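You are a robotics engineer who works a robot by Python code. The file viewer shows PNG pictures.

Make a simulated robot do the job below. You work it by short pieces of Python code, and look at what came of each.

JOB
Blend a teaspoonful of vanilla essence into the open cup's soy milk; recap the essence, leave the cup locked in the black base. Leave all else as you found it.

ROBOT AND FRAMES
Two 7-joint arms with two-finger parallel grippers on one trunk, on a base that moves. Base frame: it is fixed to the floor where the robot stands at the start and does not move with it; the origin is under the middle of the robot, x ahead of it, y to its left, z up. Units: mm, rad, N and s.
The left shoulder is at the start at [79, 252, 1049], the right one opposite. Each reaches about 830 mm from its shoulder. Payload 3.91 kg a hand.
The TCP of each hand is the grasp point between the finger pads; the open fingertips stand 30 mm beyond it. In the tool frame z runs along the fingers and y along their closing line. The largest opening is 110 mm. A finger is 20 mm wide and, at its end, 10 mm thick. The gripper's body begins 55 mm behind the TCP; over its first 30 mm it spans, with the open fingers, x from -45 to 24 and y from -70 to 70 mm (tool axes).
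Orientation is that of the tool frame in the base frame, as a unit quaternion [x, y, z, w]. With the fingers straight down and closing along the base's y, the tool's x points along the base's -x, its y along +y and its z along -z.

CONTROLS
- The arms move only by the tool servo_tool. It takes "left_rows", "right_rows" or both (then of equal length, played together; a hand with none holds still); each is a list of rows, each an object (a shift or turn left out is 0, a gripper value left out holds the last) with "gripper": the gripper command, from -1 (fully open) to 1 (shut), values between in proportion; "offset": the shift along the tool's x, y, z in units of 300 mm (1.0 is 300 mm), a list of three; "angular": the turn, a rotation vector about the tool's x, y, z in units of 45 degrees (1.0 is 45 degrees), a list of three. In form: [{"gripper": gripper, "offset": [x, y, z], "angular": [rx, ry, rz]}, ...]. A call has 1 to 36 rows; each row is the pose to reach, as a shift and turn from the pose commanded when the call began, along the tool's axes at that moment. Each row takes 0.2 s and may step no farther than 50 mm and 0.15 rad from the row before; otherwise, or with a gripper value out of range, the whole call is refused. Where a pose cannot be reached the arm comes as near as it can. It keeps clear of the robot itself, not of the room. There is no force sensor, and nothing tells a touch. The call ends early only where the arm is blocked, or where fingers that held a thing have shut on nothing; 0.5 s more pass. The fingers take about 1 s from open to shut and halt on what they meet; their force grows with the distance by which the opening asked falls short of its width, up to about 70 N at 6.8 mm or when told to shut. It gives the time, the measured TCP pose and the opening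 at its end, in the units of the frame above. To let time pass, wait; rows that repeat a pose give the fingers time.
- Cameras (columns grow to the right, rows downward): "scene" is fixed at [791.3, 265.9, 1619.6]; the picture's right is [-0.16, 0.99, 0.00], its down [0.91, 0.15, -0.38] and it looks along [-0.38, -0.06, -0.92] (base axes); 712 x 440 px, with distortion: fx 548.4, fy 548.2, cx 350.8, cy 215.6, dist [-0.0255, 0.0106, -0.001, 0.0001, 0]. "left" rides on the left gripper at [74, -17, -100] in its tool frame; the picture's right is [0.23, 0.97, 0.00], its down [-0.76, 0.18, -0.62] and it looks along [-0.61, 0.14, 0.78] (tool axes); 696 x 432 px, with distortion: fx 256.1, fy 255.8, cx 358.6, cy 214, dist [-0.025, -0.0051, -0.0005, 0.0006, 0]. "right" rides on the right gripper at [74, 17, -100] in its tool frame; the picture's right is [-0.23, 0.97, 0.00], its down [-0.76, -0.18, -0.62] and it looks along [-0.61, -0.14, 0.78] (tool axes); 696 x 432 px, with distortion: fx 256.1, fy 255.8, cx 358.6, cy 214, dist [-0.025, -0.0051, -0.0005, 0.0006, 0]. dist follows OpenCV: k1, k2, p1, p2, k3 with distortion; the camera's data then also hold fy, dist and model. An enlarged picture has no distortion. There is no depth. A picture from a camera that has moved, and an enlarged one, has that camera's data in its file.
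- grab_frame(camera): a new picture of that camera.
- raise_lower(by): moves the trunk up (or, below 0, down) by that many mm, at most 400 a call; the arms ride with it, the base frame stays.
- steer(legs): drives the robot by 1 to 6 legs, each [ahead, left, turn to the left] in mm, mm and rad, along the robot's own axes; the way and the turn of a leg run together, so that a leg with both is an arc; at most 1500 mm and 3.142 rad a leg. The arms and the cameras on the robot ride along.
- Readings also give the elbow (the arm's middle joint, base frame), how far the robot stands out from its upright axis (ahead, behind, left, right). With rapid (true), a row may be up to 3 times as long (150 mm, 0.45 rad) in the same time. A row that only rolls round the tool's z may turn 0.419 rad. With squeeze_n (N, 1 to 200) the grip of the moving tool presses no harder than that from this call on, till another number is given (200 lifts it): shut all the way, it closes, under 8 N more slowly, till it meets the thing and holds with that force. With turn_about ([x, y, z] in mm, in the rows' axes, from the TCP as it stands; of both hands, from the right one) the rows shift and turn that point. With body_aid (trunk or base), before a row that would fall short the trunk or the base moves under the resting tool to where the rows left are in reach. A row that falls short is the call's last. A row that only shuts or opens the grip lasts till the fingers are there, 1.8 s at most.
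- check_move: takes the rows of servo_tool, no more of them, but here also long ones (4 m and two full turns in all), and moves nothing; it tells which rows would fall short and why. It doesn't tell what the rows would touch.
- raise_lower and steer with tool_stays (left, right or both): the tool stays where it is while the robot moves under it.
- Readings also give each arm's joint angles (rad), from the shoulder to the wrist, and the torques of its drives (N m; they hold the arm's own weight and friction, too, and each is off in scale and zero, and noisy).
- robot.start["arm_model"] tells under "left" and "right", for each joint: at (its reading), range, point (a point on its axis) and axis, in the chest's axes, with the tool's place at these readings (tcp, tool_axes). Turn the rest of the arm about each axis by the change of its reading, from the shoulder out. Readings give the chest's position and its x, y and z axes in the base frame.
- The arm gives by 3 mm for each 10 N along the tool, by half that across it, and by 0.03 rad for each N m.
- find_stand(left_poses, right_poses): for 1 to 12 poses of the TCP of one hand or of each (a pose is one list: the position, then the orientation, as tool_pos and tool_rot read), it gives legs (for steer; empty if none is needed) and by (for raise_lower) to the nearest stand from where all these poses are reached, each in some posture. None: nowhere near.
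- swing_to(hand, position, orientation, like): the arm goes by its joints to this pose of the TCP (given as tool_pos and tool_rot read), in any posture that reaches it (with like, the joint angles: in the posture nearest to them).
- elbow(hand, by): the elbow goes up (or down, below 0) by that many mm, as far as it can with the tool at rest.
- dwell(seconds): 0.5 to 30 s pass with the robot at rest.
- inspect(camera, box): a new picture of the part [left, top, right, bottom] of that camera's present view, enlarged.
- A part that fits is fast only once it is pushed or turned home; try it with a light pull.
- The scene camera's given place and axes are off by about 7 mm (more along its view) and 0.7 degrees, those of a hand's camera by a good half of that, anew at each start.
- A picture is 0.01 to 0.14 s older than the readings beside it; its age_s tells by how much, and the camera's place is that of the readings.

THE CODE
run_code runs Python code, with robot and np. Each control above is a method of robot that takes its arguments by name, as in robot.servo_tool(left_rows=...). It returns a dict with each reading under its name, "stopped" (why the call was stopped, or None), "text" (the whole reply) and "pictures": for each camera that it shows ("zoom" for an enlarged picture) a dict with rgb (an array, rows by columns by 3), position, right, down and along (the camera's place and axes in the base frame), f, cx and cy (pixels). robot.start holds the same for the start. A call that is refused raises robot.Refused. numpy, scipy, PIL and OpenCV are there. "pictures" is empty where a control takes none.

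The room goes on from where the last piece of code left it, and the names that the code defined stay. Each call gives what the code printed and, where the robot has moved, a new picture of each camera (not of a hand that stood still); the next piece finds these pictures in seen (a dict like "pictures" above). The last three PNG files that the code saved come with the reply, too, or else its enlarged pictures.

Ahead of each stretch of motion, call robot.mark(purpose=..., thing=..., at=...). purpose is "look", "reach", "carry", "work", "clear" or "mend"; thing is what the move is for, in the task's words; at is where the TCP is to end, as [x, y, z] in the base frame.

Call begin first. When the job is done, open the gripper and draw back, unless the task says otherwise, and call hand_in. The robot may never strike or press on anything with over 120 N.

Request:
begin()

```text
The code runs in /workdir/runs/start0.
t: 0.0
left_tool_pos: [309.8, 339.3, 1062.9]
left_tool_rot: [0.0, 1.0, -0.001, 0.0]
left_gripper_width: 109.9
left_joint angles: [0.815, 2.168, 0.25, 2.288, -0.806, 1.534, -2.435]
left_joint torques: [4.35, 7.4, 6.34, -4.07, -0.08, 0.1, 0.0]
left_elbow: [60.4, 521.1, 1243.8]
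right_tool_pos: [430.9, 25.0, 1034.4]
right_tool_rot: [0.0, 1.0, 0.001, 0.0]
right_gripper_width: 109.9
right_joint angles: [2.402, 0.136, -1.328, 1.634, -1.293, 1.824, -1.578]
right_joint torques: [16.13, 1.39, 7.61, -1.08, -0.03, -0.13, 0.05]
right_elbow: [400.0, -267.8, 1138.8]
trunk travel left (down, up): [-311.0, 204.0]
robot x, y, heading: [0.6, 0.3, -0.002]
stands out: [489.0, 314.0, 604.0, 329.0]
chest position: [61.8, 0.4, 1059.7]
chest axes: [[0.8382, 0.0, -0.5454], [0.0, 1.0, 0.0], [0.5454, 0.0, 0.8382]]
at 0 s; pictures: scene, right, left
```

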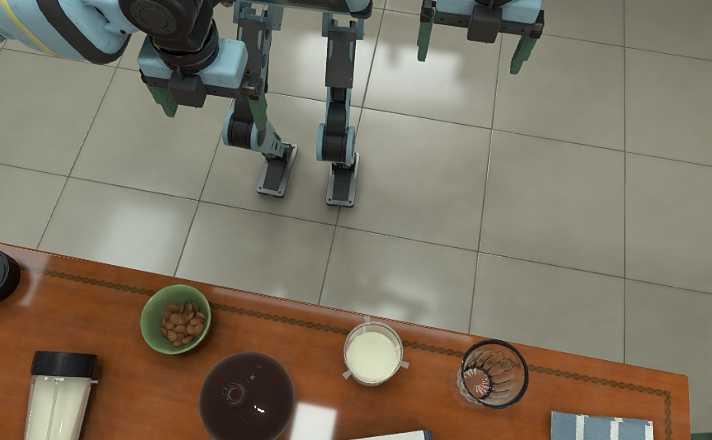

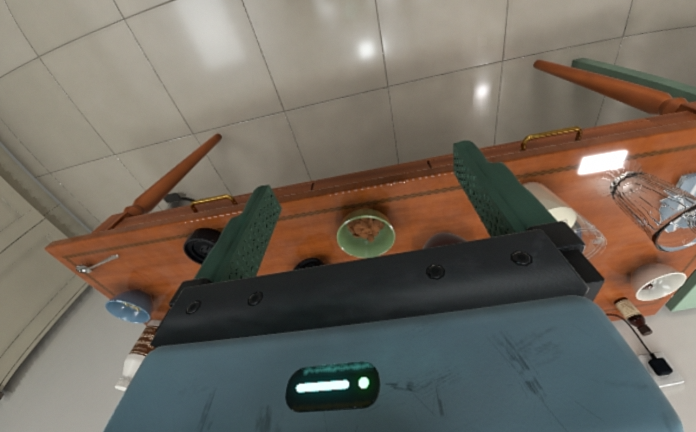

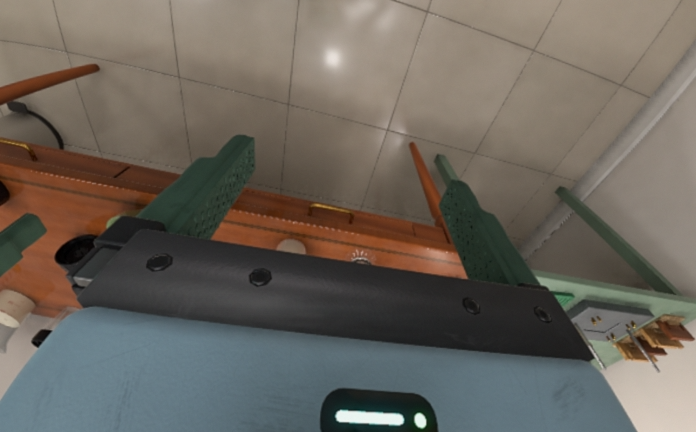

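```python
import json, cv2
from PIL import Image
s=robot.start
print(s.keys())
print(s['text'])
print(s['arm_model'])
for k,p in s['pictures'].items():
    print(k,{a:b for a,b in p.items() if a!='rgb'})
def save(p,name,scale=1):
    im=Image.fromarray(np.asarray(p['rgb']).astype(np.uint8))
    if scale!=1: im=im.resize((int(im.width*scale),int(im.height*scale)),Image.LANCZOS)
    im.save(name)
r=robot.inspect(camera='scene',box=[0,220,356,440]); print(r['text']); z1=r['pictures']['zoom']; print({a:b for a,b in z1.items() if a!='rgb'}, z1['rgb'].shape)
r=robot.inspect(camera='scene',box=[320,220,676,440]); z2=r['pictures']['zoom']
```

```text
dict_keys(['stopped', 'text', 't', 'left_tool_pos', 'left_tool_rot', 'left_gripper_width', 'left_joint angles', 'left_joint torques', 'left_elbow', 'right_tool_pos', 'right_tool_rot', 'right_gripper_width', 'right_joint angles', 'right_joint torques', 'right_elbow', 'trunk travel left (down, up)', 'robot x, y, heading', 'stands out', 'chest position', 'chest axes', 'pictures', 'arm_model'])
t: 0.0
left_tool_pos: [309.8, 339.3, 1062.9]
left_tool_rot: [0.0, 1.0, -0.001, 0.0]
left_gripper_width: 109.9
left_joint angles: [0.815, 2.168, 0.25, 2.288, -0.806, 1.534, -2.435]
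left_joint torques: [4.35, 7.4, 6.34, -4.07, -0.08, 0.1, 0.0]
left_elbow: [60.4, 521.1, 1243.8]
right_tool_pos: [430.9, 25.0, 1034.4]
right_tool_rot: [0.0, 1.0, 0.001, 0.0]
right_gripper_width: 109.9
right_joint angles: [2.402, 0.136, -1.328, 1.634, -1.293, 1.824, -1.578]
right_joint torques: [16.13, 1.39, 7.61, -1.08, -0.03, -0.13, 0.05]
right_elbow: [400.0, -267.8, 1138.8]
trunk travel left (down, up): [-311.0, 204.0]
robot x, y, heading: [0.6, 0.3, -0.002]
stands out: [489.0, 314.0, 604.0, 329.0]
chest position: [61.8, 0.4, 1059.7]
chest axes: [[0.8382, 0.0, -0.5454], [0.0, 1.0, 0.0], [0.5454, 0.0, 0.8382]]
{'left': {'at': [0.81472, 2.16752, 0.24993, 2.28778, -0.80582, 1.53345, -2.43508], 'range': [[-1.15192, 2.96706], [-0.40143, 2.56563], [-2.56563, 2.56563], [0.03491, 2.51327], [-2.86234, 2.86234], [-2.00713, 2.00713], [-3.00197, 3.00197]], 'point': [[20.0, 182.0, 0.0], [20.0, 252.0, 0.0], [-20.8, 334.6, 38.5], [-100.6, 523.1, 153.7], [-35.0, 475.4, 216.8], [102.4, 339.9, 296.9], [132.4, 339.9, 250.8]], 'axis': [[0.0, -1.0, 0.0], [0.6861, 0.0, 0.7275], [0.4088, -0.8272, -0.3856], [0.7527, 0.5445, -0.3701], [-0.6576, 0.6483, -0.3837], [0.5436, 0.761, 0.3541], [-0.5458, -0.0001, 0.8379]], 'slides': [False, False, False, False, False, False, False], 'tcp': [206.1, 339.9, 137.7], 'tool_axes': [[-0.8379, -0.0005, -0.5458], [-0.0005, 1.0, -0.0002], [0.5458, 0.0001, -0.8379]]}, 'right': {'at': [2.40175, 0.13648, -1.3275, 1.63345, -1.29329, 1.82387, -1.57743], 'range': [[-1.15192, 2.96706], [-0.40143, 2.56563], [-2.56563, 2.56563], [0.03491, 2.51327], [-2.86234, 2.86234], [-2.00713, 2.00713], [-3.00197, 3.00197]], 'point': [[20.0, -182.0, 0.0], [20.0, -252.0, 0.0], [86.7, -265.6, 73.0], [239.6, -268.4, 251.3], [246.6, -175.5, 294.7], [219.4, 26.7, 339.3], [249.4, 26.7, 293.2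]], 'axis': [[0.0, -1.0, 0.0], [0.7385, 0.0, -0.6742], [0.668, -0.1361, 0.7317], [-0.7389, -0.2387, 0.6301], [-0.1305, 0.9681, 0.2137], [-0.8382, 0.0074, -0.5453], [0.5454, -0.0001, -0.8382]], 'slides': [False, False, False, False, False, False, False], 'tcp': [323.0, 26.7, 180.1], 'tool_axes': [[-0.8382, 0.0007, -0.5454], [0.0007, 1.0, 0.0003], [0.5454, -0.0001, -0.8382]]}}
scene {'position': array([ 791.3,  265.9, 1619.6]), 'right': array([-0.1606,  0.987 ,  0.    ]), 'down': array([ 0.9125,  0.1485, -0.3811]), 'along': array([-0.3761, -0.0612, -0.9245]), 'f': 548.4, 'cx': 350.8, 'cy': 215.6, 'fy': 548.2, 'dist': array([-0.0255,  0.0106, -0.001 ,  0.0001,  0.    ]), 'model': 'radial', 'age_s': 0.105}
right {'position': array([ 358.6,   44.3, 1133.7]), 'right': array([2.282e-01, 9.736e-01, 8.000e-04]), 'down': array([ 0.7611, -0.1789,  0.6235]), 'along': array([ 0.6072, -0.1417, -0.7818]), 'f': 256.1, 'cx': 358.6, 'cy': 214.0, 'fy': 255.8, 'dist': array([-0.025 , -0.0051, -0.0005,  0.0006,  0.    ]), 'model': 'radial', 'age_s': 0.102}
left {'position': array([ 235.6,  322.5, 1163.7]), 'right': array([-2.283e-01,  9.736e-01, -3.000e-04]), 'down': array([0.7616, 0.1787, 0.6228]), 'along': array([ 0.6064,  0.142 , -0.7823]), 'f': 256.1, 'cx': 358.6, 'cy': 214.0, 'fy': 255.8, 'dist': array([-0.025 , -0.0051, -0.0005,  0.0006,  0.    ]), 'model': 'radial', 'age_s': 0.102}
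1.98 times; it has an f, cx and cy of its own
{'position': array([ 791.3,  265.9, 1619.6]), 'right': array([-0.1606,  0.987 ,  0.    ]), 'down': array([ 0.9125,  0.1485, -0.3811]), 'along': array([-0.3761, -0.0612, -0.9245]), 'f': 1083.3, 'cx': 701.6, 'cy': -8.0, 'age_s': 0.105} (443, 712, 3)
at 0 s; pictures: 002_zoom.png, 003_zoom.png
```

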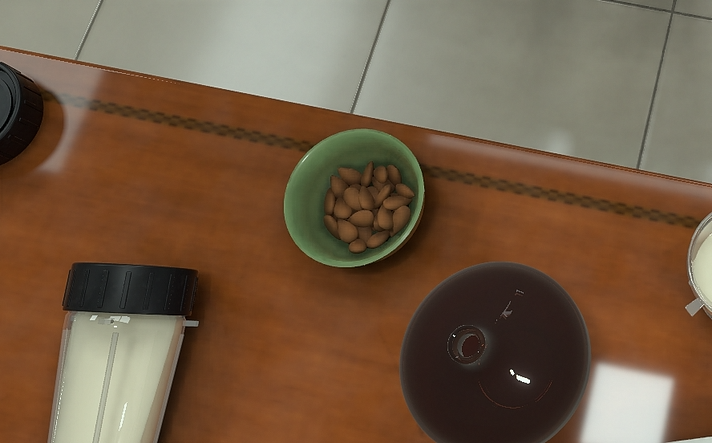

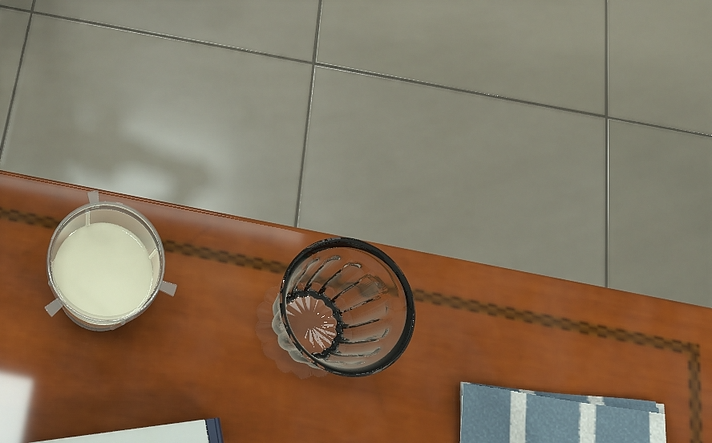

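```python
def zoom(cam,box,name=None,rot=False):
    r=robot.inspect(camera=cam,box=box); z=r['pictures']['zoom']
    if name:
        im=Image.fromarray(np.asarray(z['rgb']).astype(np.uint8))
        if rot: im=im.rotate(180)
        im.save(name)
    return z
za=zoom('right',[30,180,290,400],'a.png',True)
zb=zoom('right',[480,130,696,400],'b.png',True)
zc=zoom('left',[0,170,240,380],'c.png',True)
```

```text
at 0 s; pictures: a.png, b.png, c.png
```

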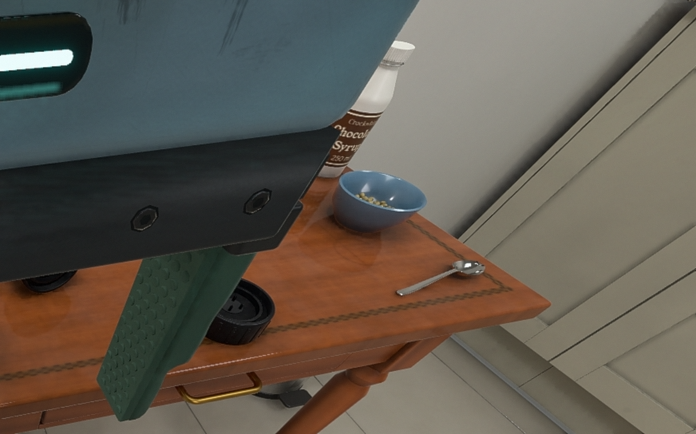

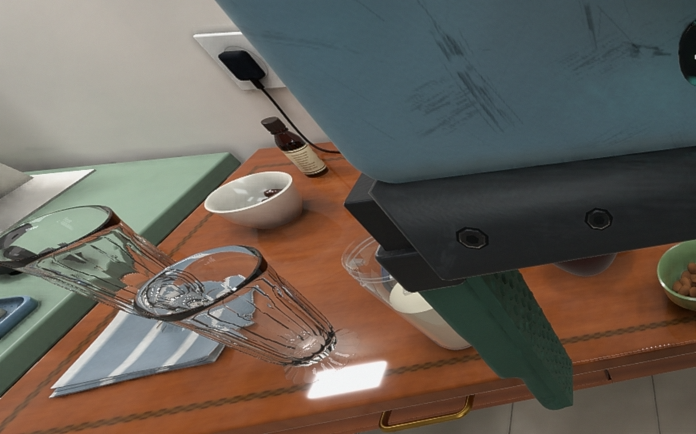

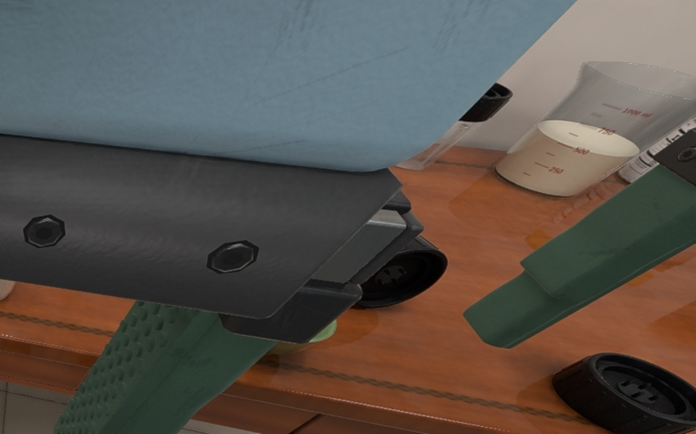

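```python
from scipy.spatial.transform import Rotation as Rot, Slerp
np.set_printoptions(precision=3,suppress=True,linewidth=160)
def K(p): return np.array([[p['f'],0,p['cx']],[0,p.get('fy',p['f']),p['cy']],[0,0,1.]])
def CR(p):
    M=np.array([p['right'],p['down'],p['along']],float).T
    U,_,V=np.linalg.svd(M); return U@V
def ray(p,u,v):
    d=np.asarray(p.get('dist',np.zeros(5)),float)
    xy=cv2.undistortPoints(np.array([[[u,v]]],float),K(p),d)[0,0]
    r=CR(p)@np.array([xy[0],xy[1],1.]); return np.array(p['position'],float), r/np.linalg.norm(r)
def onz(p,u,v,z):
    o,r=ray(p,u,v); return o+r*(z-o[2])/r[2]
def proj(p,X):
    X=np.atleast_2d(np.asarray(X,float)); c=(X-p['position'])@CR(p)
    d=np.asarray(p.get('dist',np.zeros(5)),float)
    uv,_=cv2.projectPoints(c.reshape(-1,1,3),np.zeros(3),np.zeros(3),K(p),d); return uv.reshape(-1,2).squeeze()
def tri(*obs):
    A=np.zeros((3,3));b=np.zeros(3);rs=[]
    for p,u,v in obs:
        o,r=ray(p,u,v);M=np.eye(3)-np.outer(r,r);A+=M;b+=M@o;rs.append((o,M))
    X=np.linalg.solve(A,b); return X,[round(float(np.linalg.norm(M@(X-o))),1) for o,M in rs]
def un(p,u,v):
    h,w=p['rgb'].shape[:2]; return (p,w-1-u,h-1-v)
S0=s['pictures']['scene'];R0=s['pictures']['right'];L0=s['pictures']['left']
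print('bowl rim',tri((S0,176,319),(R0,365,235)))
print('towel corner',tri((z2,462,383),un(zb,216,362)))
print('towel corner2',tri((z2,663,401),un(zb,50,396)))
print('glass rim',tri((z2,347,307),un(zb,200,282)))
for z in (730,750,770):
    print(z,onz(S0,0,243,z),onz(S0,688,375,z),onz(*un(za,550,305),z),onz(*un(zb,258,150),z), onz(*un(zb,316,172),z))
```

```text
bowl rim (array([666.468, -17.974, 801.736]), [2.3, 2.3])
towel corner (array([702.842, 559.451, 749.998]), [1.7, 1.7])
towel corner2 (array([691.803, 706.589, 753.897]), [1.7, 1.7])
glass rim (array([680.872, 439.23 , 884.718]), [2.1, 2.1])
730 [ 578.268 -385.183  730.   ] [613.313 776.969 730.   ] [ 601.044 -791.31   730.   ] [1283.965  795.348  730.   ] [1164.036  643.04   730.   ]
750 [ 583.058 -370.545  750.   ] [617.314 765.479 750.   ] [ 589.033 -749.913  750.   ] [1238.121  758.139  750.   ] [1124.133  613.377  750.   ]
770 [ 587.847 -355.908  770.   ] [621.316 753.989 770.   ] [ 577.022 -708.515  770.   ] [1192.277  720.931  770.   ] [1084.231  583.714  770.   ]
at 0 s; pictures: none, as the robot has not moved
```

```python
from scipy.optimize import least_squares
AM=s['arm_model']; last=s
def chest(st=None):
    st=st or last
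    return np.array(st['chest position'],float), np.array(st['chest axes'],float).T
def rotax(a,t):
    a=np.asarray(a,float);a=a/np.linalg.norm(a);Kx=np.array([[0,-a[2],a[1]],[a[2],0,-a[0]],[-a[1],a[0],0]])
    return np.eye(3)+np.sin(t)*Kx+(1-np.cos(t))*Kx@Kx
def fk(h,q,ch=None,pts=False):
    m=AM[h];R=np.eye(3);t=np.zeros(3);P=[];Ax=[]
    for i in range(7):
        pt=np.array(m['point'][i]);P.append(R@pt+t);Ax.append(R@np.array(m['axis'][i]))
        Ri=rotax(m['axis'][i],q[i]-m['at'][i]); t=t+R@(pt-Ri@pt); R=R@Ri
    cp,cR=ch or chest()
    p=cp+cR@(R@np.array(m['tcp'])+t); Rt=cR@R@np.array(m['tool_axes']).T
    if pts: return p,Rt,np.array([cp+cR@x for x in P]),np.array([cR@a for a in Ax])
    return p,Rt
def ik(h,p,R,q0,ch=None,it=60,w0=0.0):
    rg=np.array(AM[h]['range']);q=np.clip(np.array(q0,float),rg[:,0],rg[:,1]);mid=rg.mean(1);hw=(rg[:,1]-rg[:,0])/2
    for k in range(it):
        pp,RR,P,Ax=fk(h,q,ch,True)
        e=np.r_[(np.asarray(p)-pp)/300,Rot.from_matrix(R@RR.T).as_rotvec()]
        if np.linalg.norm(e)<5e-4 and (w0==0 or k>it-15): break
        J=np.vstack([np.cross(Ax,pp-P).T/300,Ax.T])
        free=np.ones(7)
        for _ in range(3):
            Jf=J*free;Ji=Jf.T@np.linalg.inv(Jf@Jf.T+1e-3*np.eye(6));dq=Ji@e
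            if w0 and k<it-15: dq=dq+free*((np.eye(7)-Ji@Jf)@(-w0*free*((q-mid)/hw)**3))
            bad=((q<=rg[:,0]+1e-6)&(dq<0))|((q>=rg[:,1]-1e-6)&(dq>0))
            if not bad.any(): break
            free[bad]=0
        dq*=min(1,0.4/max(1e-9,abs(dq).max()));q=np.clip(q+dq,rg[:,0],rg[:,1])
    pp,RR=fk(h,q,ch)
    return q,np.linalg.norm(np.asarray(p)-pp)+300*np.linalg.norm(Rot.from_matrix(R@RR.T).as_rotvec())
def margin(h,q):
    rg=np.array(AM[h]['range']);return np.minimum(q-rg[:,0],rg[:,1]-q).min()
def iks(h,p,R,ch=None,n=12,seed=0):
    rg=np.array(AM[h]['range']);g=np.random.default_rng(seed);out=[]
    for i in range(n):
        q0=np.array(last[h+'_joint angles']) if i==0 else g.uniform(rg[:,0],rg[:,1])*0.8
        q,e=ik(h,p,R,q0,ch,it=80,w0=0.5)
        if e<2 and not any(abs(q-o).max()<0.3 for o in out): out.append(q)
    return sorted(out,key=lambda q:-margin(h,q))
def ori(yaw,pitch,roll=0):
    # fingers point along yaw (deg), pitch deg below horizontal, camera on top at roll 0
    y,p_=np.radians(yaw),np.radians(pitch)
    z=np.array([np.cos(y)*np.cos(p_),np.sin(y)*np.cos(p_),-np.sin(p_)]);x=np.array([np.cos(y)*np.sin(p_),np.sin(y)*np.sin(p_),np.cos(p_)])
    return np.array([x,np.cross(z,x),z]).T@rotax([0,0,1],np.radians(roll))
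def pose(h,st=None):
    st=st or last
    return np.array(st[h+'_tool_pos'],float),Rot.from_quat(st[h+'_tool_rot']).as_matrix()
for h in('left','right'):
    print(fk(h,s[h+'_joint angles'],pts=True)[2])
    print(fk(h,[0.577,0,0,1.57,0,0,0]))
for h,p in(('left',[520,330,1120]),('right',[520,-200,1120])):
  for roll in(0,180):
    for q in iks(h,p,ori(0,10,roll)): print(h,roll,q,fk(h,q,pts=True)[2][3])
```

```text
[[  78.564  182.4   1048.792]
 [  78.564  252.4   1048.792]
 [  65.339  334.973 1103.35 ]
 [  61.219  523.406 1243.522]
 [ 150.612  475.689 1260.626]
 [ 309.458  340.18  1252.785]
 [ 309.456  340.239 1197.782]]
(array([605.819, 252.376, 685.734]), array([[-0.001,  0.   ,  1.   ],
       [ 0.   ,  1.   , -0.   ],
       [-1.   ,  0.   , -0.001]]))
[[  78.564 -181.6   1048.792]
 [  78.564 -251.6   1048.792]
 [ 174.286 -265.153 1073.628]
 [ 399.681 -267.836 1139.73 ]
 [ 429.129 -174.887 1172.23 ]
 [ 430.466   27.354 1224.297]
 [ 430.471   27.305 1169.294]]
(array([ 605.69 , -251.638,  685.69 ]), array([[-0.001, -0.   ,  1.   ],
       [-0.   ,  1.   ,  0.   ],
       [-1.   , -0.   , -0.001]]))
left 0 [ 0.466  1.984  0.355  2.411  0.543 -0.889 -1.51 ] [ 122.336  552.985 1188.065]
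left 0 [ 1.659  1.285 -0.606  2.411 -2.492  1.249  1.048] [ 187.416  566.924 1018.95 ]
left 0 [ 1.843  1.34  -0.819  2.411  0.649 -1.202 -2.028] [ 177.764  571.352 1039.126]
left 0 [ 1.565 -0.31   0.49   2.411 -0.064 -1.907  2.551] [361.369 164.444 894.027]
left 180 [ 0.212  1.834  0.677  2.411  0.602 -0.988  1.442] [ 137.795  568.806 1138.469]
left 180 [ 0.286  1.862  0.591  2.411 -2.548  0.968 -1.664] [ 134.433  566.396 1148.535]
left 180 [ 1.636  1.276 -0.579  2.411  0.649 -1.256  1.038] [ 188.973  566.043 1015.589]
left 180 [ 1.838  1.339 -0.813  2.411 -2.492  1.203 -2.03 ] [ 177.954  571.278 1038.669]
right 0 [ 2.161  0.896 -1.161  2.432  0.498 -1.626 -1.828] [ 307.709 -494.322 1063.789]
right 0 [-0.001  2.335  0.906  2.432  0.615 -1.257 -1.249] [ 229.287 -475.407 1245.873]
right 0 [ 2.153  0.894 -1.152  2.432 -2.645  1.629  1.309] [ 308.244 -493.909 1062.208]
right 0 [ 1.369 -0.401 -0.021  2.432 -0.348 -1.781  2.848] [ 317.462 -121.051  855.059]
right 180 [ 1.952  0.817 -0.928  2.432  0.437 -1.702  1.162] [ 322.756 -477.678 1018.702]
right 180 [-0.133  2.276  1.053  2.432  0.61  -1.322  1.796] [ 243.306 -488.09  1217.85 ]
right 180 [ 2.275  0.922 -1.286  2.432 -2.619  1.587 -1.758] [ 299.696 -499.364 1085.676]
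at 0 s; pictures: none, as the robot has not moved
```

```python
cmd={h:pose(h) for h in('left','right')}
grip={'left':-1.,'right':-1.}
def upd(r,reset=()):
    global last
    last=r
    for h in reset: cmd[h]=pose(h)
    return r
def brief(r=None):
    r=r or last
    print('t',r['t'],'stopped',r['stopped'],'base',r.get('robot x, y, heading'),'chest',r.get('chest position'))
    for h in('left','right'):
        p,R=pose(h,r);print(' ',h,p,'w',r[h+'_gripper_width'],'err',p-cmd[h][0],Rot.from_matrix(R@cmd[h][1].T).as_rotvec(),'\n    q',r[h+'_joint angles'],'tq',r[h+'_joint torques'],'el',r[h+'_elbow'])
def quat(R): return Rot.from_matrix(R).as_quat().tolist()
def mark(purpose,thing,at): robot.mark(purpose=purpose,thing=thing,at=[round(float(x),1) for x in at])
def swing(h,p,R,like=None):
    kw=dict(hand=h,position=[float(x) for x in p],orientation=quat(R))
    if like is not None: kw['like']=[float(x) for x in like]
    r=upd(robot.swing_to(**kw)); cmd[h]=(np.array(p,float),R) if r['stopped'] is None else pose(h); return r
def gw(w): return float(np.clip(1-2*w/110,-1,1))
pL=np.array([520,300,1130.]);RL=ori(-5,15)
for q in iks('left',pL,RL): print(q)
mark('look','vanilla essence and black base',pL)
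r=swing('left',pL,RL,like=[0.9,1.6,0,2.35,-2.3,1.0,1.0]);print(r['text']);brief()
```

```text
[ 1.869  1.22  -0.735  2.373 -2.321  1.299  0.987]
[ 0.431  2.046  0.466  2.373  0.762 -0.814 -1.622]
[ 1.98   1.255 -0.866  2.373  0.826 -1.259 -2.115]
t: 5.5
left_tool_pos: [520.2, 301.6, 1130.1]
left_tool_rot: [0.792, -0.034, 0.609, 0.028]
left_gripper_width: 109.9
left_joint angles: [0.442, 2.051, 0.45, 2.374, -2.384, 0.808, 1.527]
left_joint torques: [7.64, 7.6, 8.83, -3.33, -0.67, 0.09, 0.05]
left_elbow: [127.9, 539.5, 1209.6]
right_tool_pos: [431.0, 24.9, 1034.3]
right_tool_rot: [0.0, 1.0, 0.001, 0.0]
right_gripper_width: 109.9
right_joint angles: [2.402, 0.136, -1.328, 1.634, -1.293, 1.824, -1.578]
right_joint torques: [16.42, 1.64, 7.53, -1.01, 0.02, -0.13, 0.08]
right_elbow: [400.0, -267.8, 1138.8]
trunk travel left (down, up): [-311.0, 204.0]
robot x, y, heading: [0.6, 0.3, -0.002]
stands out: [557.0, 314.0, 620.0, 329.0]
chest position: [61.9, 0.3, 1059.7]
chest axes: [[0.8382, 0.0001, -0.5454], [0.0, 1.0, 0.0001], [0.5454, -0.0001, 0.8382]]
t 5.5 stopped None base [0.6, 0.3, -0.002] chest [61.9, 0.3, 1059.7]
  left [ 520.2  301.6 1130.1] w 109.9 err [0.2 1.6 0.1] [-0.003 -0.002 -0.001] 
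    q [0.442, 2.051, 0.45, 2.374, -2.384, 0.808, 1.527] tq [7.64, 7.6, 8.83, -3.33, -0.67, 0.09, 0.05] el [127.9, 539.5, 1209.6]
  right [ 431.    24.9 1034.3] w 109.9 err [ 0.1 -0.1 -0.1] [0. 0. 0.] 
    q [2.402, 0.136, -1.328, 1.634, -1.293, 1.824, -1.578] tq [16.42, 1.64, 7.53, -1.01, 0.02, -0.13, 0.08] el [400.0, -267.8, 1138.8]
at 6 s; pictures: scene, left
```

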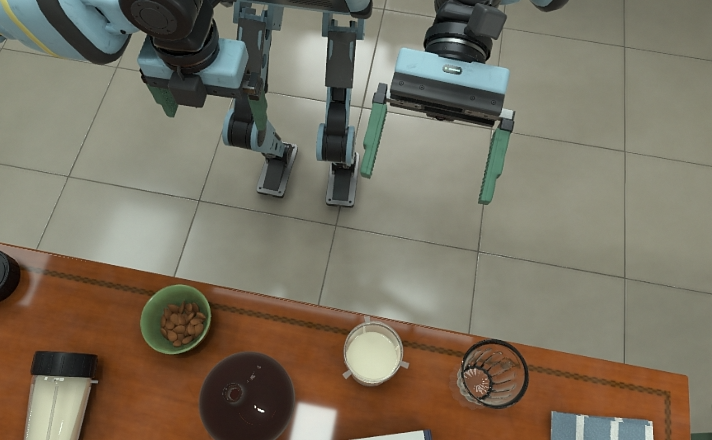

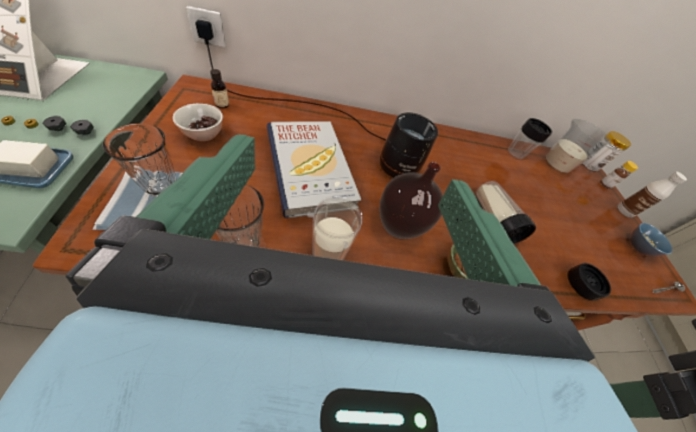

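```python
L1=seen['left']
l1a=zoom('left',[165,55,281,127],'a.png')
l1b=zoom('left',[352,108,468,182],'b.png')
l1c=zoom('left',[560,118,690,200],'c.png')
```

```text
at 6 s; pictures: a.png, b.png, c.png
```

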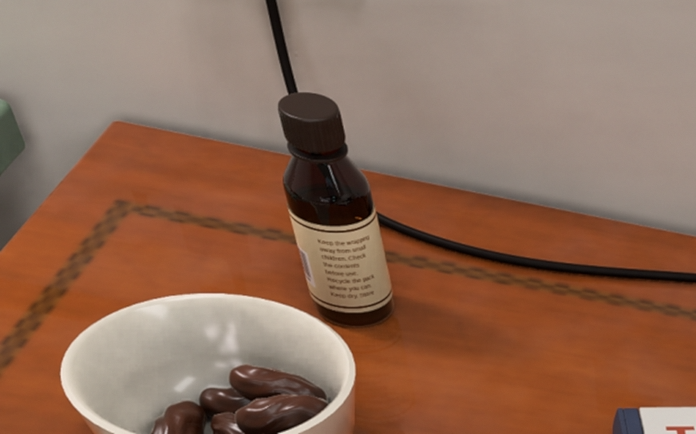

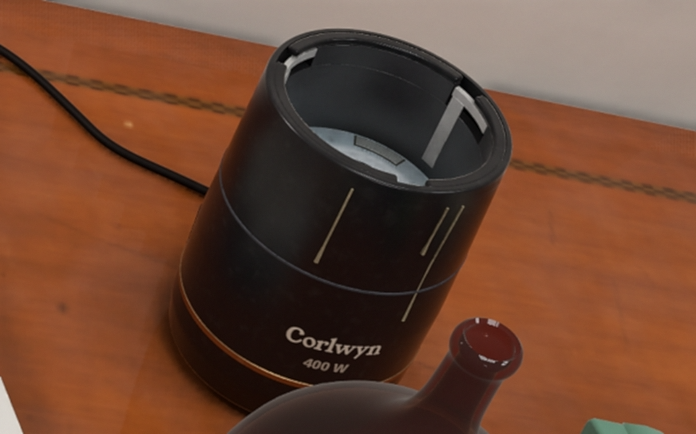

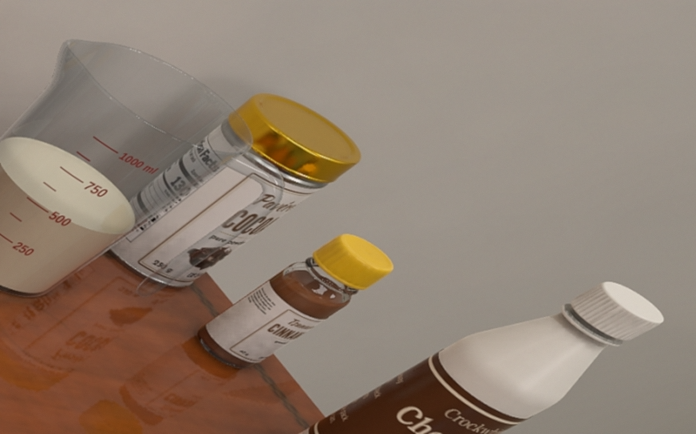

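```python
l1d=zoom('left',[560,240,696,324],'a.png')
l1e=zoom('left',[280,192,396,266],'b.png')
l1f=zoom('left',[450,110,600,250],'c.png')
```

```text
at 6 s; pictures: a.png, b.png, c.png
```

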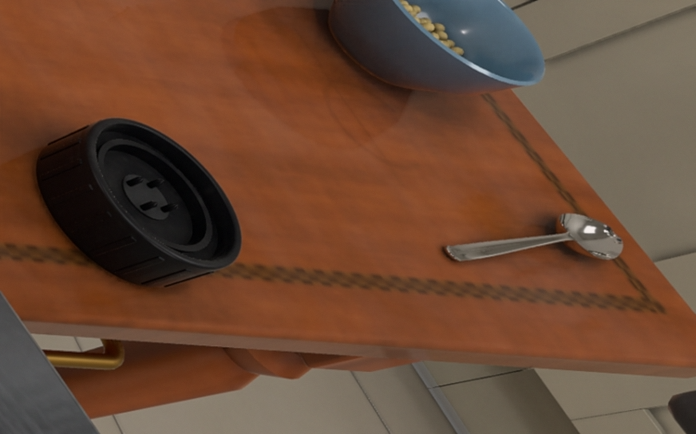

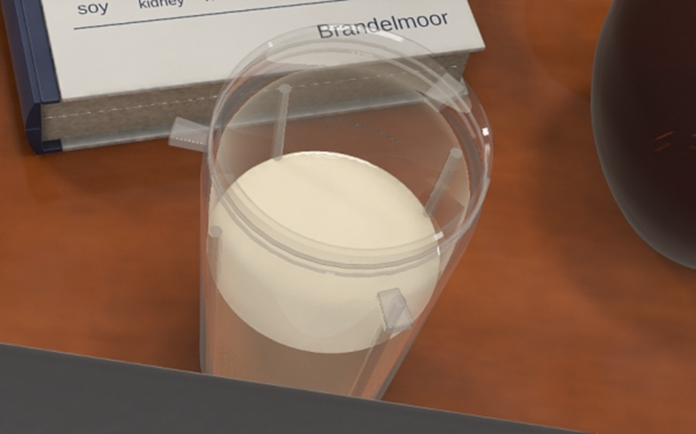

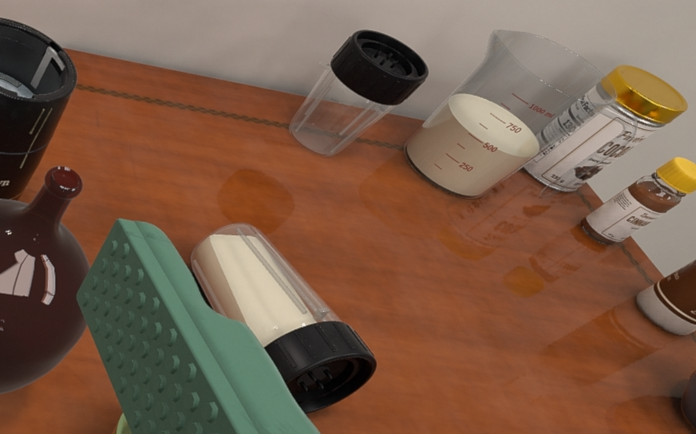

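```python
def fitcirc(obs,c0,r0,z=None,r=None):
    # obs: list of (pic, [(u,v),...]) on one horizontal circle
    def res(x):
        zz=x[2] if z is None else z; rr=x[3] if r is None else r;o=[]
        for p,pts in obs:
            for u,v in pts: o.append(np.linalg.norm(onz(p,u,v,zz)[:2]-x[:2])-rr)
        return np.r_[o,1e-3*(x[2]-(c0[2] if z is None else z)),1e-3*(x[3]-(r0 if r is None else r))]
    f=least_squares(res,[*c0,r0]);return f.x,round(float(np.sqrt(np.mean(f.fun**2))),2)
def circ(c,r,ax=(0,0,1),n=90):
    ax=np.array(ax,float);ax/=np.linalg.norm(ax);a=np.cross(ax,[0,1,0] if abs(ax[1])<.9 else [1,0,0]);a/=np.linalg.norm(a);b=np.cross(ax,a);t=np.linspace(0,2*np.pi,n)
    return np.array(c,float)+r*(np.outer(np.cos(t),a)+np.outer(np.sin(t),b))
def over(p,curves,name,gamma=1,scale=1):
    im=(255*(np.asarray(p['rgb'])/255.)**gamma).astype(np.uint8)
    if scale!=1: im=cv2.resize(im,None,fx=scale,fy=scale,interpolation=cv2.INTER_CUBIC)
    im=np.ascontiguousarray(im);cols=[(0,255,0),(255,255,0),(0,255,255),(255,0,255),(255,60,60),(80,120,255)]
    for i,c in enumerate(curves):
        uv=(np.atleast_2d(proj(p,c))+.5)*scale-.5
        if len(uv)==1: cv2.drawMarker(im,tuple(int(round(x)) for x in uv[0]),cols[i%6],cv2.MARKER_CROSS,10,1)
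        else: cv2.polylines(im,[np.round(uv*16).astype(np.int32)],False,cols[i%6],1,cv2.LINE_AA,4)
    Image.fromarray(im).save(name)
sc=zoom('scene',[312,312,442,392],'a.png')
print('bottle cap top',tri((l1a,308,107),un(zb,269,121)))
print('bottle foot',fitcirc([(l1a,[(320,311),(335,321),(355,325),(375,322),(392,310)])],[1120,612,750],22,z=750))
print('base foot',fitcirc([(l1b,[(170,335),(180,362),(200,385),(225,403),(245,412)])],[1000,100,750],55,z=750))
print('lid',fitcirc([(l1d,[(88,145),(115,119),(160,133),(205,170),(240,235),(215,271),(160,252),(110,200)]),(za,[un(za,u,v)[1:] for u,v in[(243,279),(262,288),(274,308),(262,322),(240,326),(218,319)]]),(z1,[(1,63),(20,82),(23,105),(14,127),(1,141)])],[625,-390,780],42))
print('spoon end',onz(l1d,449,254,755),onz(*un(za,398,293),755),'tip',onz(l1d,620,240,758),onz(*un(za,485,268),758))
print('vase top',tri((l1b,487,342),(z1,466,343)))
print('table corners',onz(l1a,115,121,750),onz(L1,33,267,750),onz(L1,696,320,750))
print('dates bowl',tri((L1,197,117),un(zb,248,193)))
print('glass2',tri((L1,134,141),un(zb,50,236)))
print('book',[onz(L1,u,v,780) for u,v in[(268,122),(331,122),(360,200),(284,209)]])
print('cap',fitcirc([(l1a,[(279,103),(290,94),(310,93),(330,100),(338,111),(325,121),(300,119)])],[1120,612,860],14,z=860))
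```

```text
bottle cap top (array([1098.617,  589.866,  858.444]), [5.3, 5.3])
bottle foot (array([1130.779,  598.196,  750.   ,   16.819]), 0.14)
base foot (array([979.56 ,  92.639, 750.   ,  48.403]), 0.06)
lid (array([ 643.19 , -331.663,  805.266,   39.558]), 6.86)
spoon end [ 642.425 -618.432  755.   ] [ 645.845 -578.725  755.   ] tip [ 658.179 -777.465  758.   ] [ 657.708 -721.975  758.   ]
vase top (array([762.576, 122.284, 958.896]), [0.0, 0.0])
table corners [1252.323  748.398  750.   ] [615.349 760.37  750.   ] [ 564.074 -745.242  750.   ]
dates bowl (array([976.672, 604.257, 808.717]), [4.7, 4.7])
glass2 (array([787.545, 620.607, 888.887]), [4.4, 4.4])
book [array([1046.838,  455.656,  780.   ]), array([1095.597,  288.294,  780.   ]), array([816.828, 209.702, 780.   ]), array([767.435, 373.545, 780.   ])]
cap (array([1105.996,  589.391,  860.   ,   11.491]), 0.45)
at 6 s; pictures: a.png
```

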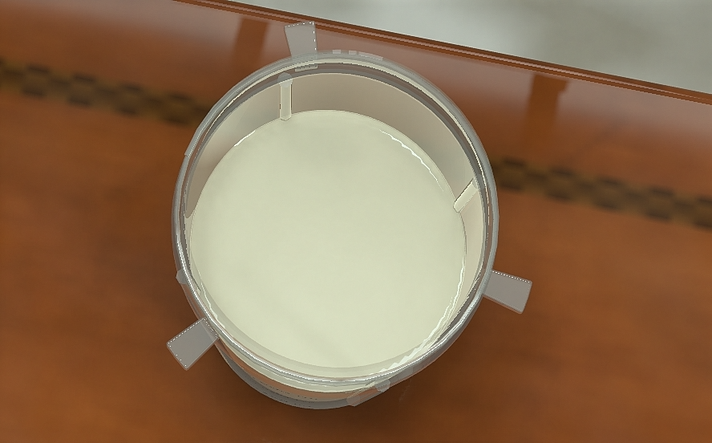

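```python
S1=seen['scene']; st1=last
def box(p,R,lo,hi):
    c=np.array([[x,y,z] for x in(lo[0],hi[0]) for y in(lo[1],hi[1]) for z in(lo[2],hi[2])],float)
    return p+c[[0,1,3,2,0,4,5,1,5,7,3,7,6,2,6,4]]@R.T
sa=zoom('scene',[260,0,610,216])
sb=zoom('scene',[90,0,330,150])
p,R=pose('left')
over(sa,[box(p,R,(-24,-70,-85),(24,70,-55)),box(p,R,(-10,55,-55),(10,65,30)),box(p,R,(-10,-65,-55),(10,-55,30)),[p+R@[74,-17,-100]]],'a.png',0.8,1.5)
p,R=pose('right')
over(sb,[box(p,R,(-24,-70,-85),(24,70,-55)),box(p,R,(-10,55,-55),(10,65,30)),box(p,R,(-10,-65,-55),(10,-55,30)),[p+R@[74,17,-100]]],'b.png',0.8,1.5)
print('toe',onz(S0,340,206,10),onz(S0,270,196,10),'knee?',[onz(S0,337,145,z) for z in(100,200,400)],[onz(S0,340,40,z) for z in(300,400,500)])
print('cup rim',fitcirc([(sc,[(335,57),(420,80),(478,145),(494,220),(470,305),(410,365),(335,382),(250,358),(195,300),(175,220),(198,140),(255,80)]),(l1e,[(210,140),(230,75),(280,35),(340,25),(410,45),(465,90),(487,150),(465,215),(410,255),(350,265),(290,250),(235,205)])],[660,290,870],40))
for a,b in(((300,24),(398,327)),((528,297),(172,131)),((176,358),(462,84))): print('tab',tri((sc,*a),(l1e,*b)))
```

```text
toe [109.211 119.922  10.   ] [ 110.847 -108.742   10.   ] knee? [array([-58.581,  83.342, 100.   ]), array([ -2.653,  95.355, 200.   ]), array([109.203, 119.382, 400.   ])] [array([-303.708,   54.82 ,  300.   ]), array([-220.728,   70.815,  400.   ]), array([-137.748,   86.811,  500.   ])]
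cup rim (array([680.524, 276.783, 898.759,  38.236]), 0.82)
tab (array([633.081, 261.036, 882.705]), [1.1, 1.1])
tab (array([689.209, 324.821, 881.066]), [1.1, 1.1])
tab (array([716.48 , 242.971, 883.127]), [2.1, 2.1])
at 6 s; pictures: a.png, b.png
```

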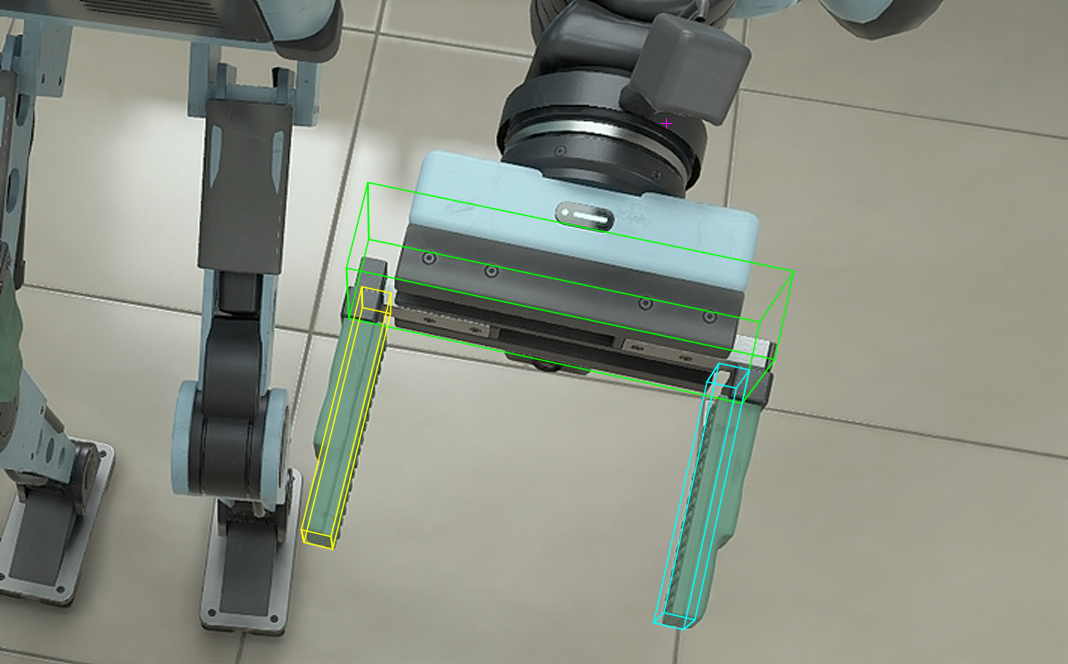

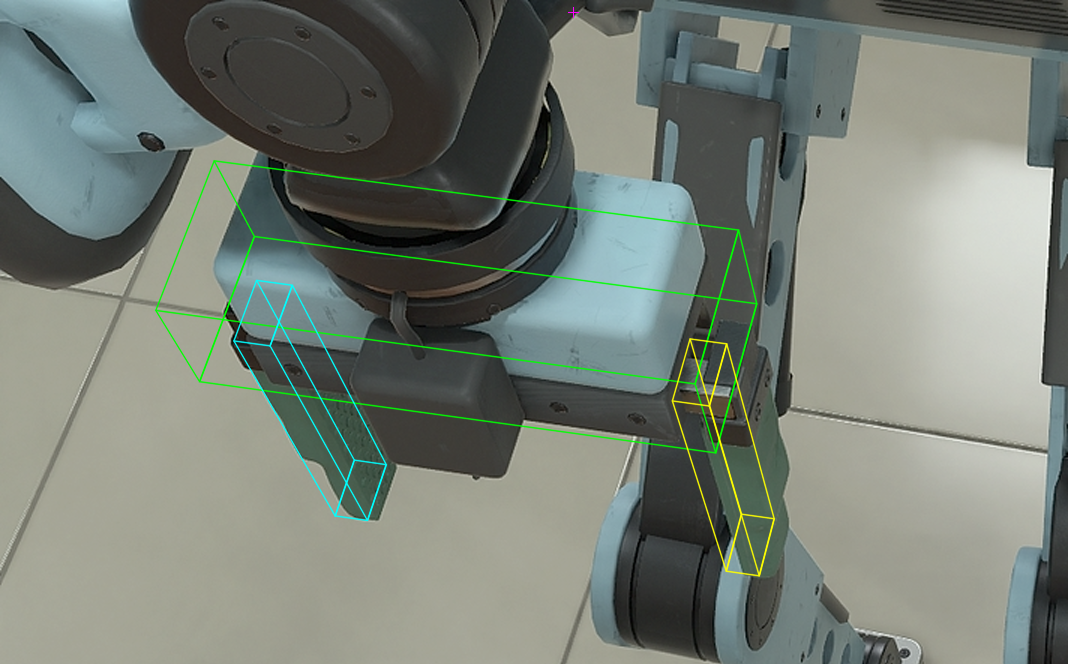

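```python
def lerp(a,b,t):
    return (a[0]+(b[0]-a[0])*t, Rot.from_rotvec(Rot.from_matrix(b[1]@a[1].T).as_rotvec()*t).as_matrix()@a[1], a[2]+(b[2]-a[2])*t)
def W(p,R=None,g=None,v=1.,r=30): return dict(p=np.array(p,float),R=R,g=g,v=v,r=r)
def plan(h,wps,n=None,ease=True,start=None):
    P=[start or (cmd[h][0],cmd[h][1],grip[h])];V=[];Rr=[0]
    for w in wps:
        P.append((w['p'],P[-1][1] if w['R'] is None else w['R'],P[-1][2] if w['g'] is None else w['g']));V.append(w['v']);Rr.append(w['r'])
    Rr[-1]=0
    def cost(a,b):
        rv=Rot.from_matrix(a[1].T@b[1]).as_rotvec();d=np.linalg.norm(b[0]-a[0])
        return max(d/44,np.linalg.norm(rv)/0.132)
    Ls=[max(1e-6,44*cost(P[i],P[i+1])) for i in range(len(P)-1)]
    D=[P[0]];T=[0.]
    def add(x,v): T.append(T[-1]+max(cost(D[-1],x)/v,abs(x[2]-D[-1][2])/0.5)+1e-9);D.append(x)
    for i in range(len(Ls)):
        f0=min(.5,Rr[i]/Ls[i]);f1=1-min(.5,Rr[i+1]/Ls[i])
        for t in np.linspace(f0,f1,13)[1:]: add(lerp(P[i],P[i+1],t),V[i])
        if i<len(Ls)-1 and Rr[i+1]>0:
            a=D[-1];c=lerp(P[i+1],P[i+2],min(.5,Rr[i+1]/Ls[i+1]))
            for t in np.linspace(0,1,13)[1:]: add(lerp(lerp(a,P[i+1],t),lerp(P[i+1],c,t),t),V[i]+(V[i+1]-V[i])*t)
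    T=np.array(T);m=max(1,int(np.ceil(T[-1]+(1.3 if ease else 0)-1e-4)));n=max(m,n or 0)
    w=np.ones(n)
    if ease and n>=4: w[0]=w[-1]=.5;w[1]=w[-2]=.85
    out=[]
    for t in np.cumsum(w)/w.sum()*T[-1]:
        k=min(len(T)-1,max(1,np.searchsorted(T,t)));out.append(lerp(D[k-1],D[k],min(1,(t-T[k-1])/(T[k]-T[k-1]))))
    out[-1]=P[-1]
    return out
def torows(h,seq):
    p0,R0_=cmd[h]
    return [dict(gripper=float(np.clip(g,-1,1)),offset=(R0_.T@(p-p0)/300).tolist(),angular=(Rot.from_matrix(R0_.T@R).as_rotvec()/(np.pi/4)).tolist()) for p,R,g in seq]
def play(left=None,right=None,**kw):
    sq={h:list(x) for h,x in(('left',left),('right',right)) if x}
    n=max(len(x) for x in sq.values())
    for h in sq: sq[h]+=[sq[h][-1]]*(n-len(sq[h]))
    i=0
    while i<n:
        j=min(n,i+36)
        for h in sq:
            for k in range(i,j):
                if np.linalg.norm(Rot.from_matrix(cmd[h][1].T@sq[h][k][1]).as_rotvec())>2.95 and k>i: j=k+1 if k+1<=j else j;break
        r=upd(robot.servo_tool(**{h+'_rows':torows(h,sq[h][i:j]) for h in sq},**kw))
        if r['stopped']:
            print('STOPPED',r['stopped'])
            for h in sq: cmd[h]=pose(h)
            return r
        for h in sq: cmd[h]=sq[h][j-1][:2];grip[h]=sq[h][j-1][2]
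        i=j
    return r
def go(left=None,right=None,sync=True,**kw):
    ws={h:w for h,w in(('left',left),('right',right)) if w}
    sq={h:plan(h,w) for h,w in ws.items()}
    if sync and len(sq)==2:
        n=max(len(x) for x in sq.values());sq={h:plan(h,w,n) for h,w in ws.items()}
    return play(**sq,**kw)
def setgrip(h,g,**kw): return play(**{h:[(cmd[h][0],cmd[h][1],g)]},**kw)
def chk(left=None,right=None):
    for h,w in(('left',left),('right',right)):
        if not w: continue
        sq=plan(h,w) if isinstance(w[0],dict) else w;idx=np.unique(np.linspace(0,len(sq)-1,min(36,len(sq))).round().astype(int))
        print(h,len(sq),'rows:',robot.check_move(**{h+'_rows':torows(h,[sq[i] for i in idx])})['text'],'| clear',clear(h,sq))
def grid(lo,hi,st=10):
    a=[np.linspace(l,u,max(2,int((u-l)/st)+1)) for l,u in zip(lo,hi)];return np.array(np.meshgrid(*a)).reshape(3,-1).T
def sph(c,r):
    i=np.arange(80)+.5;f=np.arccos(1-2*i/80);t=np.pi*(1+5**.5)*i;return np.array(c)+r*np.c_[np.cos(t)*np.sin(f),np.sin(t)*np.sin(f),np.cos(f)]
def handpts(h,w):
    sg=-1 if h=='left' else 1;w=w/2
    return np.vstack([grid((-10,w,-55),(10,w+14,0)),grid((-10,-w-14,-55),(10,-w,0)),grid((-10,w,0),(10,w+10,30)),grid((-10,-w-10,0),(10,-w,30)),grid((-24,-58,-105),(24,58,-55)),grid((-45,-18,-98),(-24,18,-55)),sph((83,sg*19,-112),24),sph((0,0,-190),52)]+[circ((0,0,z),39,n=20) for z in(-110,-130,-150)])
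OBS={'cup':('c',680,277,50,899),'glass1':('c',681,439,46,888),'glass2':('c',788,625,48,892),'dates':('c',980,608,60,810),'bottle':('c',1130,598,18,850),'vase':('c',765,120,70,900),'vneck':('c',765,120,14,962),'base':('c',980,93,52,895),'almond':('c',666,-18,55,803),'book':('b',932,332,np.radians(16),146,88,782),'table':('b',915,0,0,320,760,750),'wall':('b',1370,0,0,100,3000,3000),'cup2':('b',800,-160,np.radians(5),90,50,845),'lid':('c',630,-395,44,780),'blue':('c',800,-715,60,812)}
def odist(o,X):
    if o[0]=='c': d=np.linalg.norm(X[:,:2]-o[1:3],axis=1)-o[3];dz=X[:,2]-o[4]
    else:
        c,s_=np.cos(o[3]),np.sin(o[3]);Y=np.abs((X[:,:2]-o[1:3])@np.array([[c,-s_],[s_,c]]))-o[4:6];d=np.linalg.norm(np.maximum(Y,0),axis=1)+np.minimum(Y.max(1),0);dz=X[:,2]-o[6]
    return (np.hypot(np.maximum(d,0),np.maximum(dz,0))+np.minimum(np.maximum(d,dz),0)).min()
def clear(h,sq,lim=40):
    best={}
    for p,R,g in sq:
        X=p+handpts(h,max(20,(1-g)*55) if g<.99 else last[h+'_gripper_width'])@R.T
        for k,o in OBS.items(): best[k]=min(best.get(k,1e9),odist(o,X))
    return {k:int(v) for k,v in best.items() if v<lim}
from scipy.spatial import cKDTree
def hh(L,R,wl,wr): return round(cKDTree(L[0]+handpts('left',wl)@L[1].T).query(R[0]+handpts('right',wr)@R[1].T)[0].min(),1)
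CH0=chest(s)
def chat(x,y,hd=0):
    Rz=rotax([0,0,1],hd);return (Rz@CH0[0]+[x,y,0],Rz@CH0[1])
def show(name,h,p,R,ch):
    print(name)
    for q in iks(h,p,R,ch)[:4]: print('    ',q,'m',round(margin(h,q),2),'el',fk(h,q,ch,True)[2][3].round())
show('bottle','left',[1125,590,795],ori(60,20),chat(390,110))
ch=chat(220,70)
show('uncapL','left',[636,148,795],ori(-20,20),ch)
show('uncapR','right',[645,145,865],ori(-70,90),ch)
show('spoon','right',[648,-630,780],ori(-90,75),ch)
show('cup','left',[680,277,815],ori(-20,0),ch)
show('lid','right',[680,277,925],ori(0,90),ch)
show('base','left',[980,93,950],ori(-50,0,180),ch)
```

```text
bottle
     [ 1.503  0.424 -0.72   0.903 -0.411 -1.287 -1.682] m 0.72 el [731. 481. 880.]
     [ 1.463 -0.114  0.569  0.903  1.669  0.808  1.065] m 0.29 el [742. 341. 858.]
     [ 2.131 -0.187  2.362  0.903  2.196 -0.51  -0.938] m 0.2 el [ 799.  321. 1022.]
uncapL
     [ 1.038  0.684 -1.297  2.438 -0.463 -1.283 -1.971] m 0.08 el [429. 510. 805.]
     [ 0.698  0.55  -0.953  2.438  2.701  1.139  0.855] m 0.08 el [352. 475. 757.]
     [ 0.072 -0.363 -0.309  2.438  0.058 -0.862  2.594] m 0.04 el [175. 196. 765.]
uncapR
     [ 2.127  0.035 -1.531  1.662  1.553 -1.611 -0.293] m 0.4 el [ 632. -163. 1043.]
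     [ 2.283  0.028 -1.691  1.662 -1.445  1.443  2.839] m 0.16 el [ 629. -161. 1090.]
spoon
     [-0.178  1.804  0.25   1.35   1.586 -1.087 -1.614] m 0.76 el [ 377. -504. 1090.]
     [ 1.377  1.466 -0.972  1.35  -1.871  1.361  1.486] m 0.65 el [ 353. -510. 1020.]
     [ 1.211  1.451 -0.775  1.35   1.242 -1.386 -1.664] m 0.62 el [ 352. -509. 1013.]
     [-0.124  2.011 -0.078  1.35  -1.267  0.867  1.485] m 0.55 el [ 411. -484. 1136.]
cup
     [ 0.641  1.026 -0.819  2.325 -0.97  -0.696 -1.463] m 0.19 el [331. 596. 859.]
     [ 0.205  0.019  0.062  2.325 -2.275  0.535 -0.748] m 0.19 el [206. 331. 728.]
     [ 0.212 -0.067  0.107  2.325  0.923 -0.607  2.288] m 0.19 el [208. 303. 728.]
     [ 0.555  0.978 -0.711  2.325  2.2    0.638  1.611] m 0.19 el [317. 587. 846.]
lid
base
     [ 1.875  0.382 -1.38   1.121 -0.051  0.157  1.354] m 0.78 el [608. 419. 968.]
     [ 1.516  0.139 -0.551  1.122  1.495 -0.536 -0.874] m 0.54 el [582. 353. 874.]
     [ 2.007  0.389 -1.638  1.121 -2.315 -0.21  -2.474] m 0.53 el [ 614.  421. 1002.]
at 6 s; pictures: none, as the robot has not moved
```

```python
wR=[W([450,-50,1060],ori(95,75),r=300),W([470,-130,1090],ori(15,35))]
chk(right=wR)
```

```text
right 25 rows: every row is in reach | clear {}
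at 6 s; pictures: scene
```

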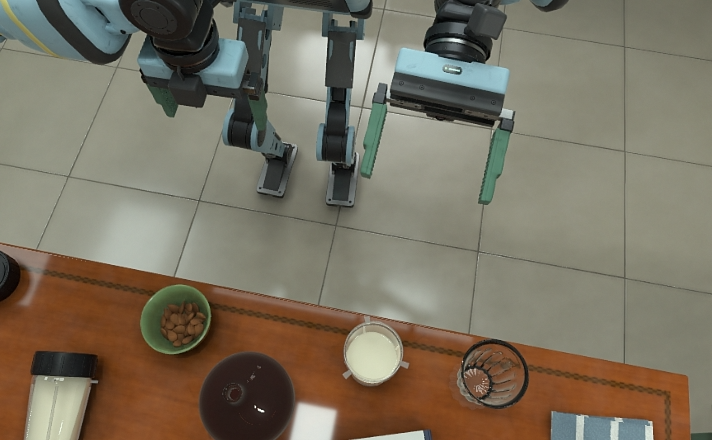

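```python
PICS=[]
def keep(r,cams=('left','right')):
    for c in cams:
        if c in r['pictures']: PICS.append((c,r['pictures'][c]))
PICS+= [('scene',S0),('right',R0),('left',L0),('left',L1)]
wR[-1]['g']=gw(70)
mark('reach','cap of the vanilla essence',wR[-1]['p'])
r=go(right=wR);brief();keep(r,['right']);R1=r['pictures']['right'];save(R1,'a.png')
r1cup=zoom('right',[int(x) for x in np.r_[np.maximum(0,proj(R1,[680,277,850])-[90,70]),proj(R1,[680,277,850])+[90,70]]])
if not r['stopped']:
    mark('reach','vanilla essence',cmd['left'][0]+[370,120,0])
    r=upd(robot.steer(legs=[[370,120,0]]),('left','right'));brief();print(r['pictures'].keys());keep(r)
```

```text
t 11.0 stopped None base [0.6, 0.3, -0.002] chest [61.9, 0.5, 1059.5]
  left [ 520.1  300.  1130.7] w 109.9 err [0.1 0.  0.7] [ 0.    -0.002  0.002] 
    q [0.44, 2.054, 0.454, 2.374, -2.382, 0.808, 1.531] tq [7.99, 7.24, 8.37, -3.45, -0.6, -0.03, -0.02] el [127.9, 539.5, 1209.6]
  right [ 469.9 -128.  1091.7] w 69.9 err [-0.1  2.   1.7] [ 0.004 -0.002 -0.004] 
    q [2.651, 0.82, -1.51, 2.377, -1.965, 1.391, 1.391] tq [11.69, -2.16, 6.28, -2.67, -0.99, -0.21, 0.09] el [294.6, -474.5, 1169.4]
Traceback (most recent call last):
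  File "code12", line 9, in <module>
    r=go(right=wR);brief();keep(r,['right']);R1=r['pictures']['right'];save(R1,'a.png')
                                                ~~~~~~~~~~~~~^^^^^^^^^
KeyError: 'right'
at 11 s; pictures: scene, right
```

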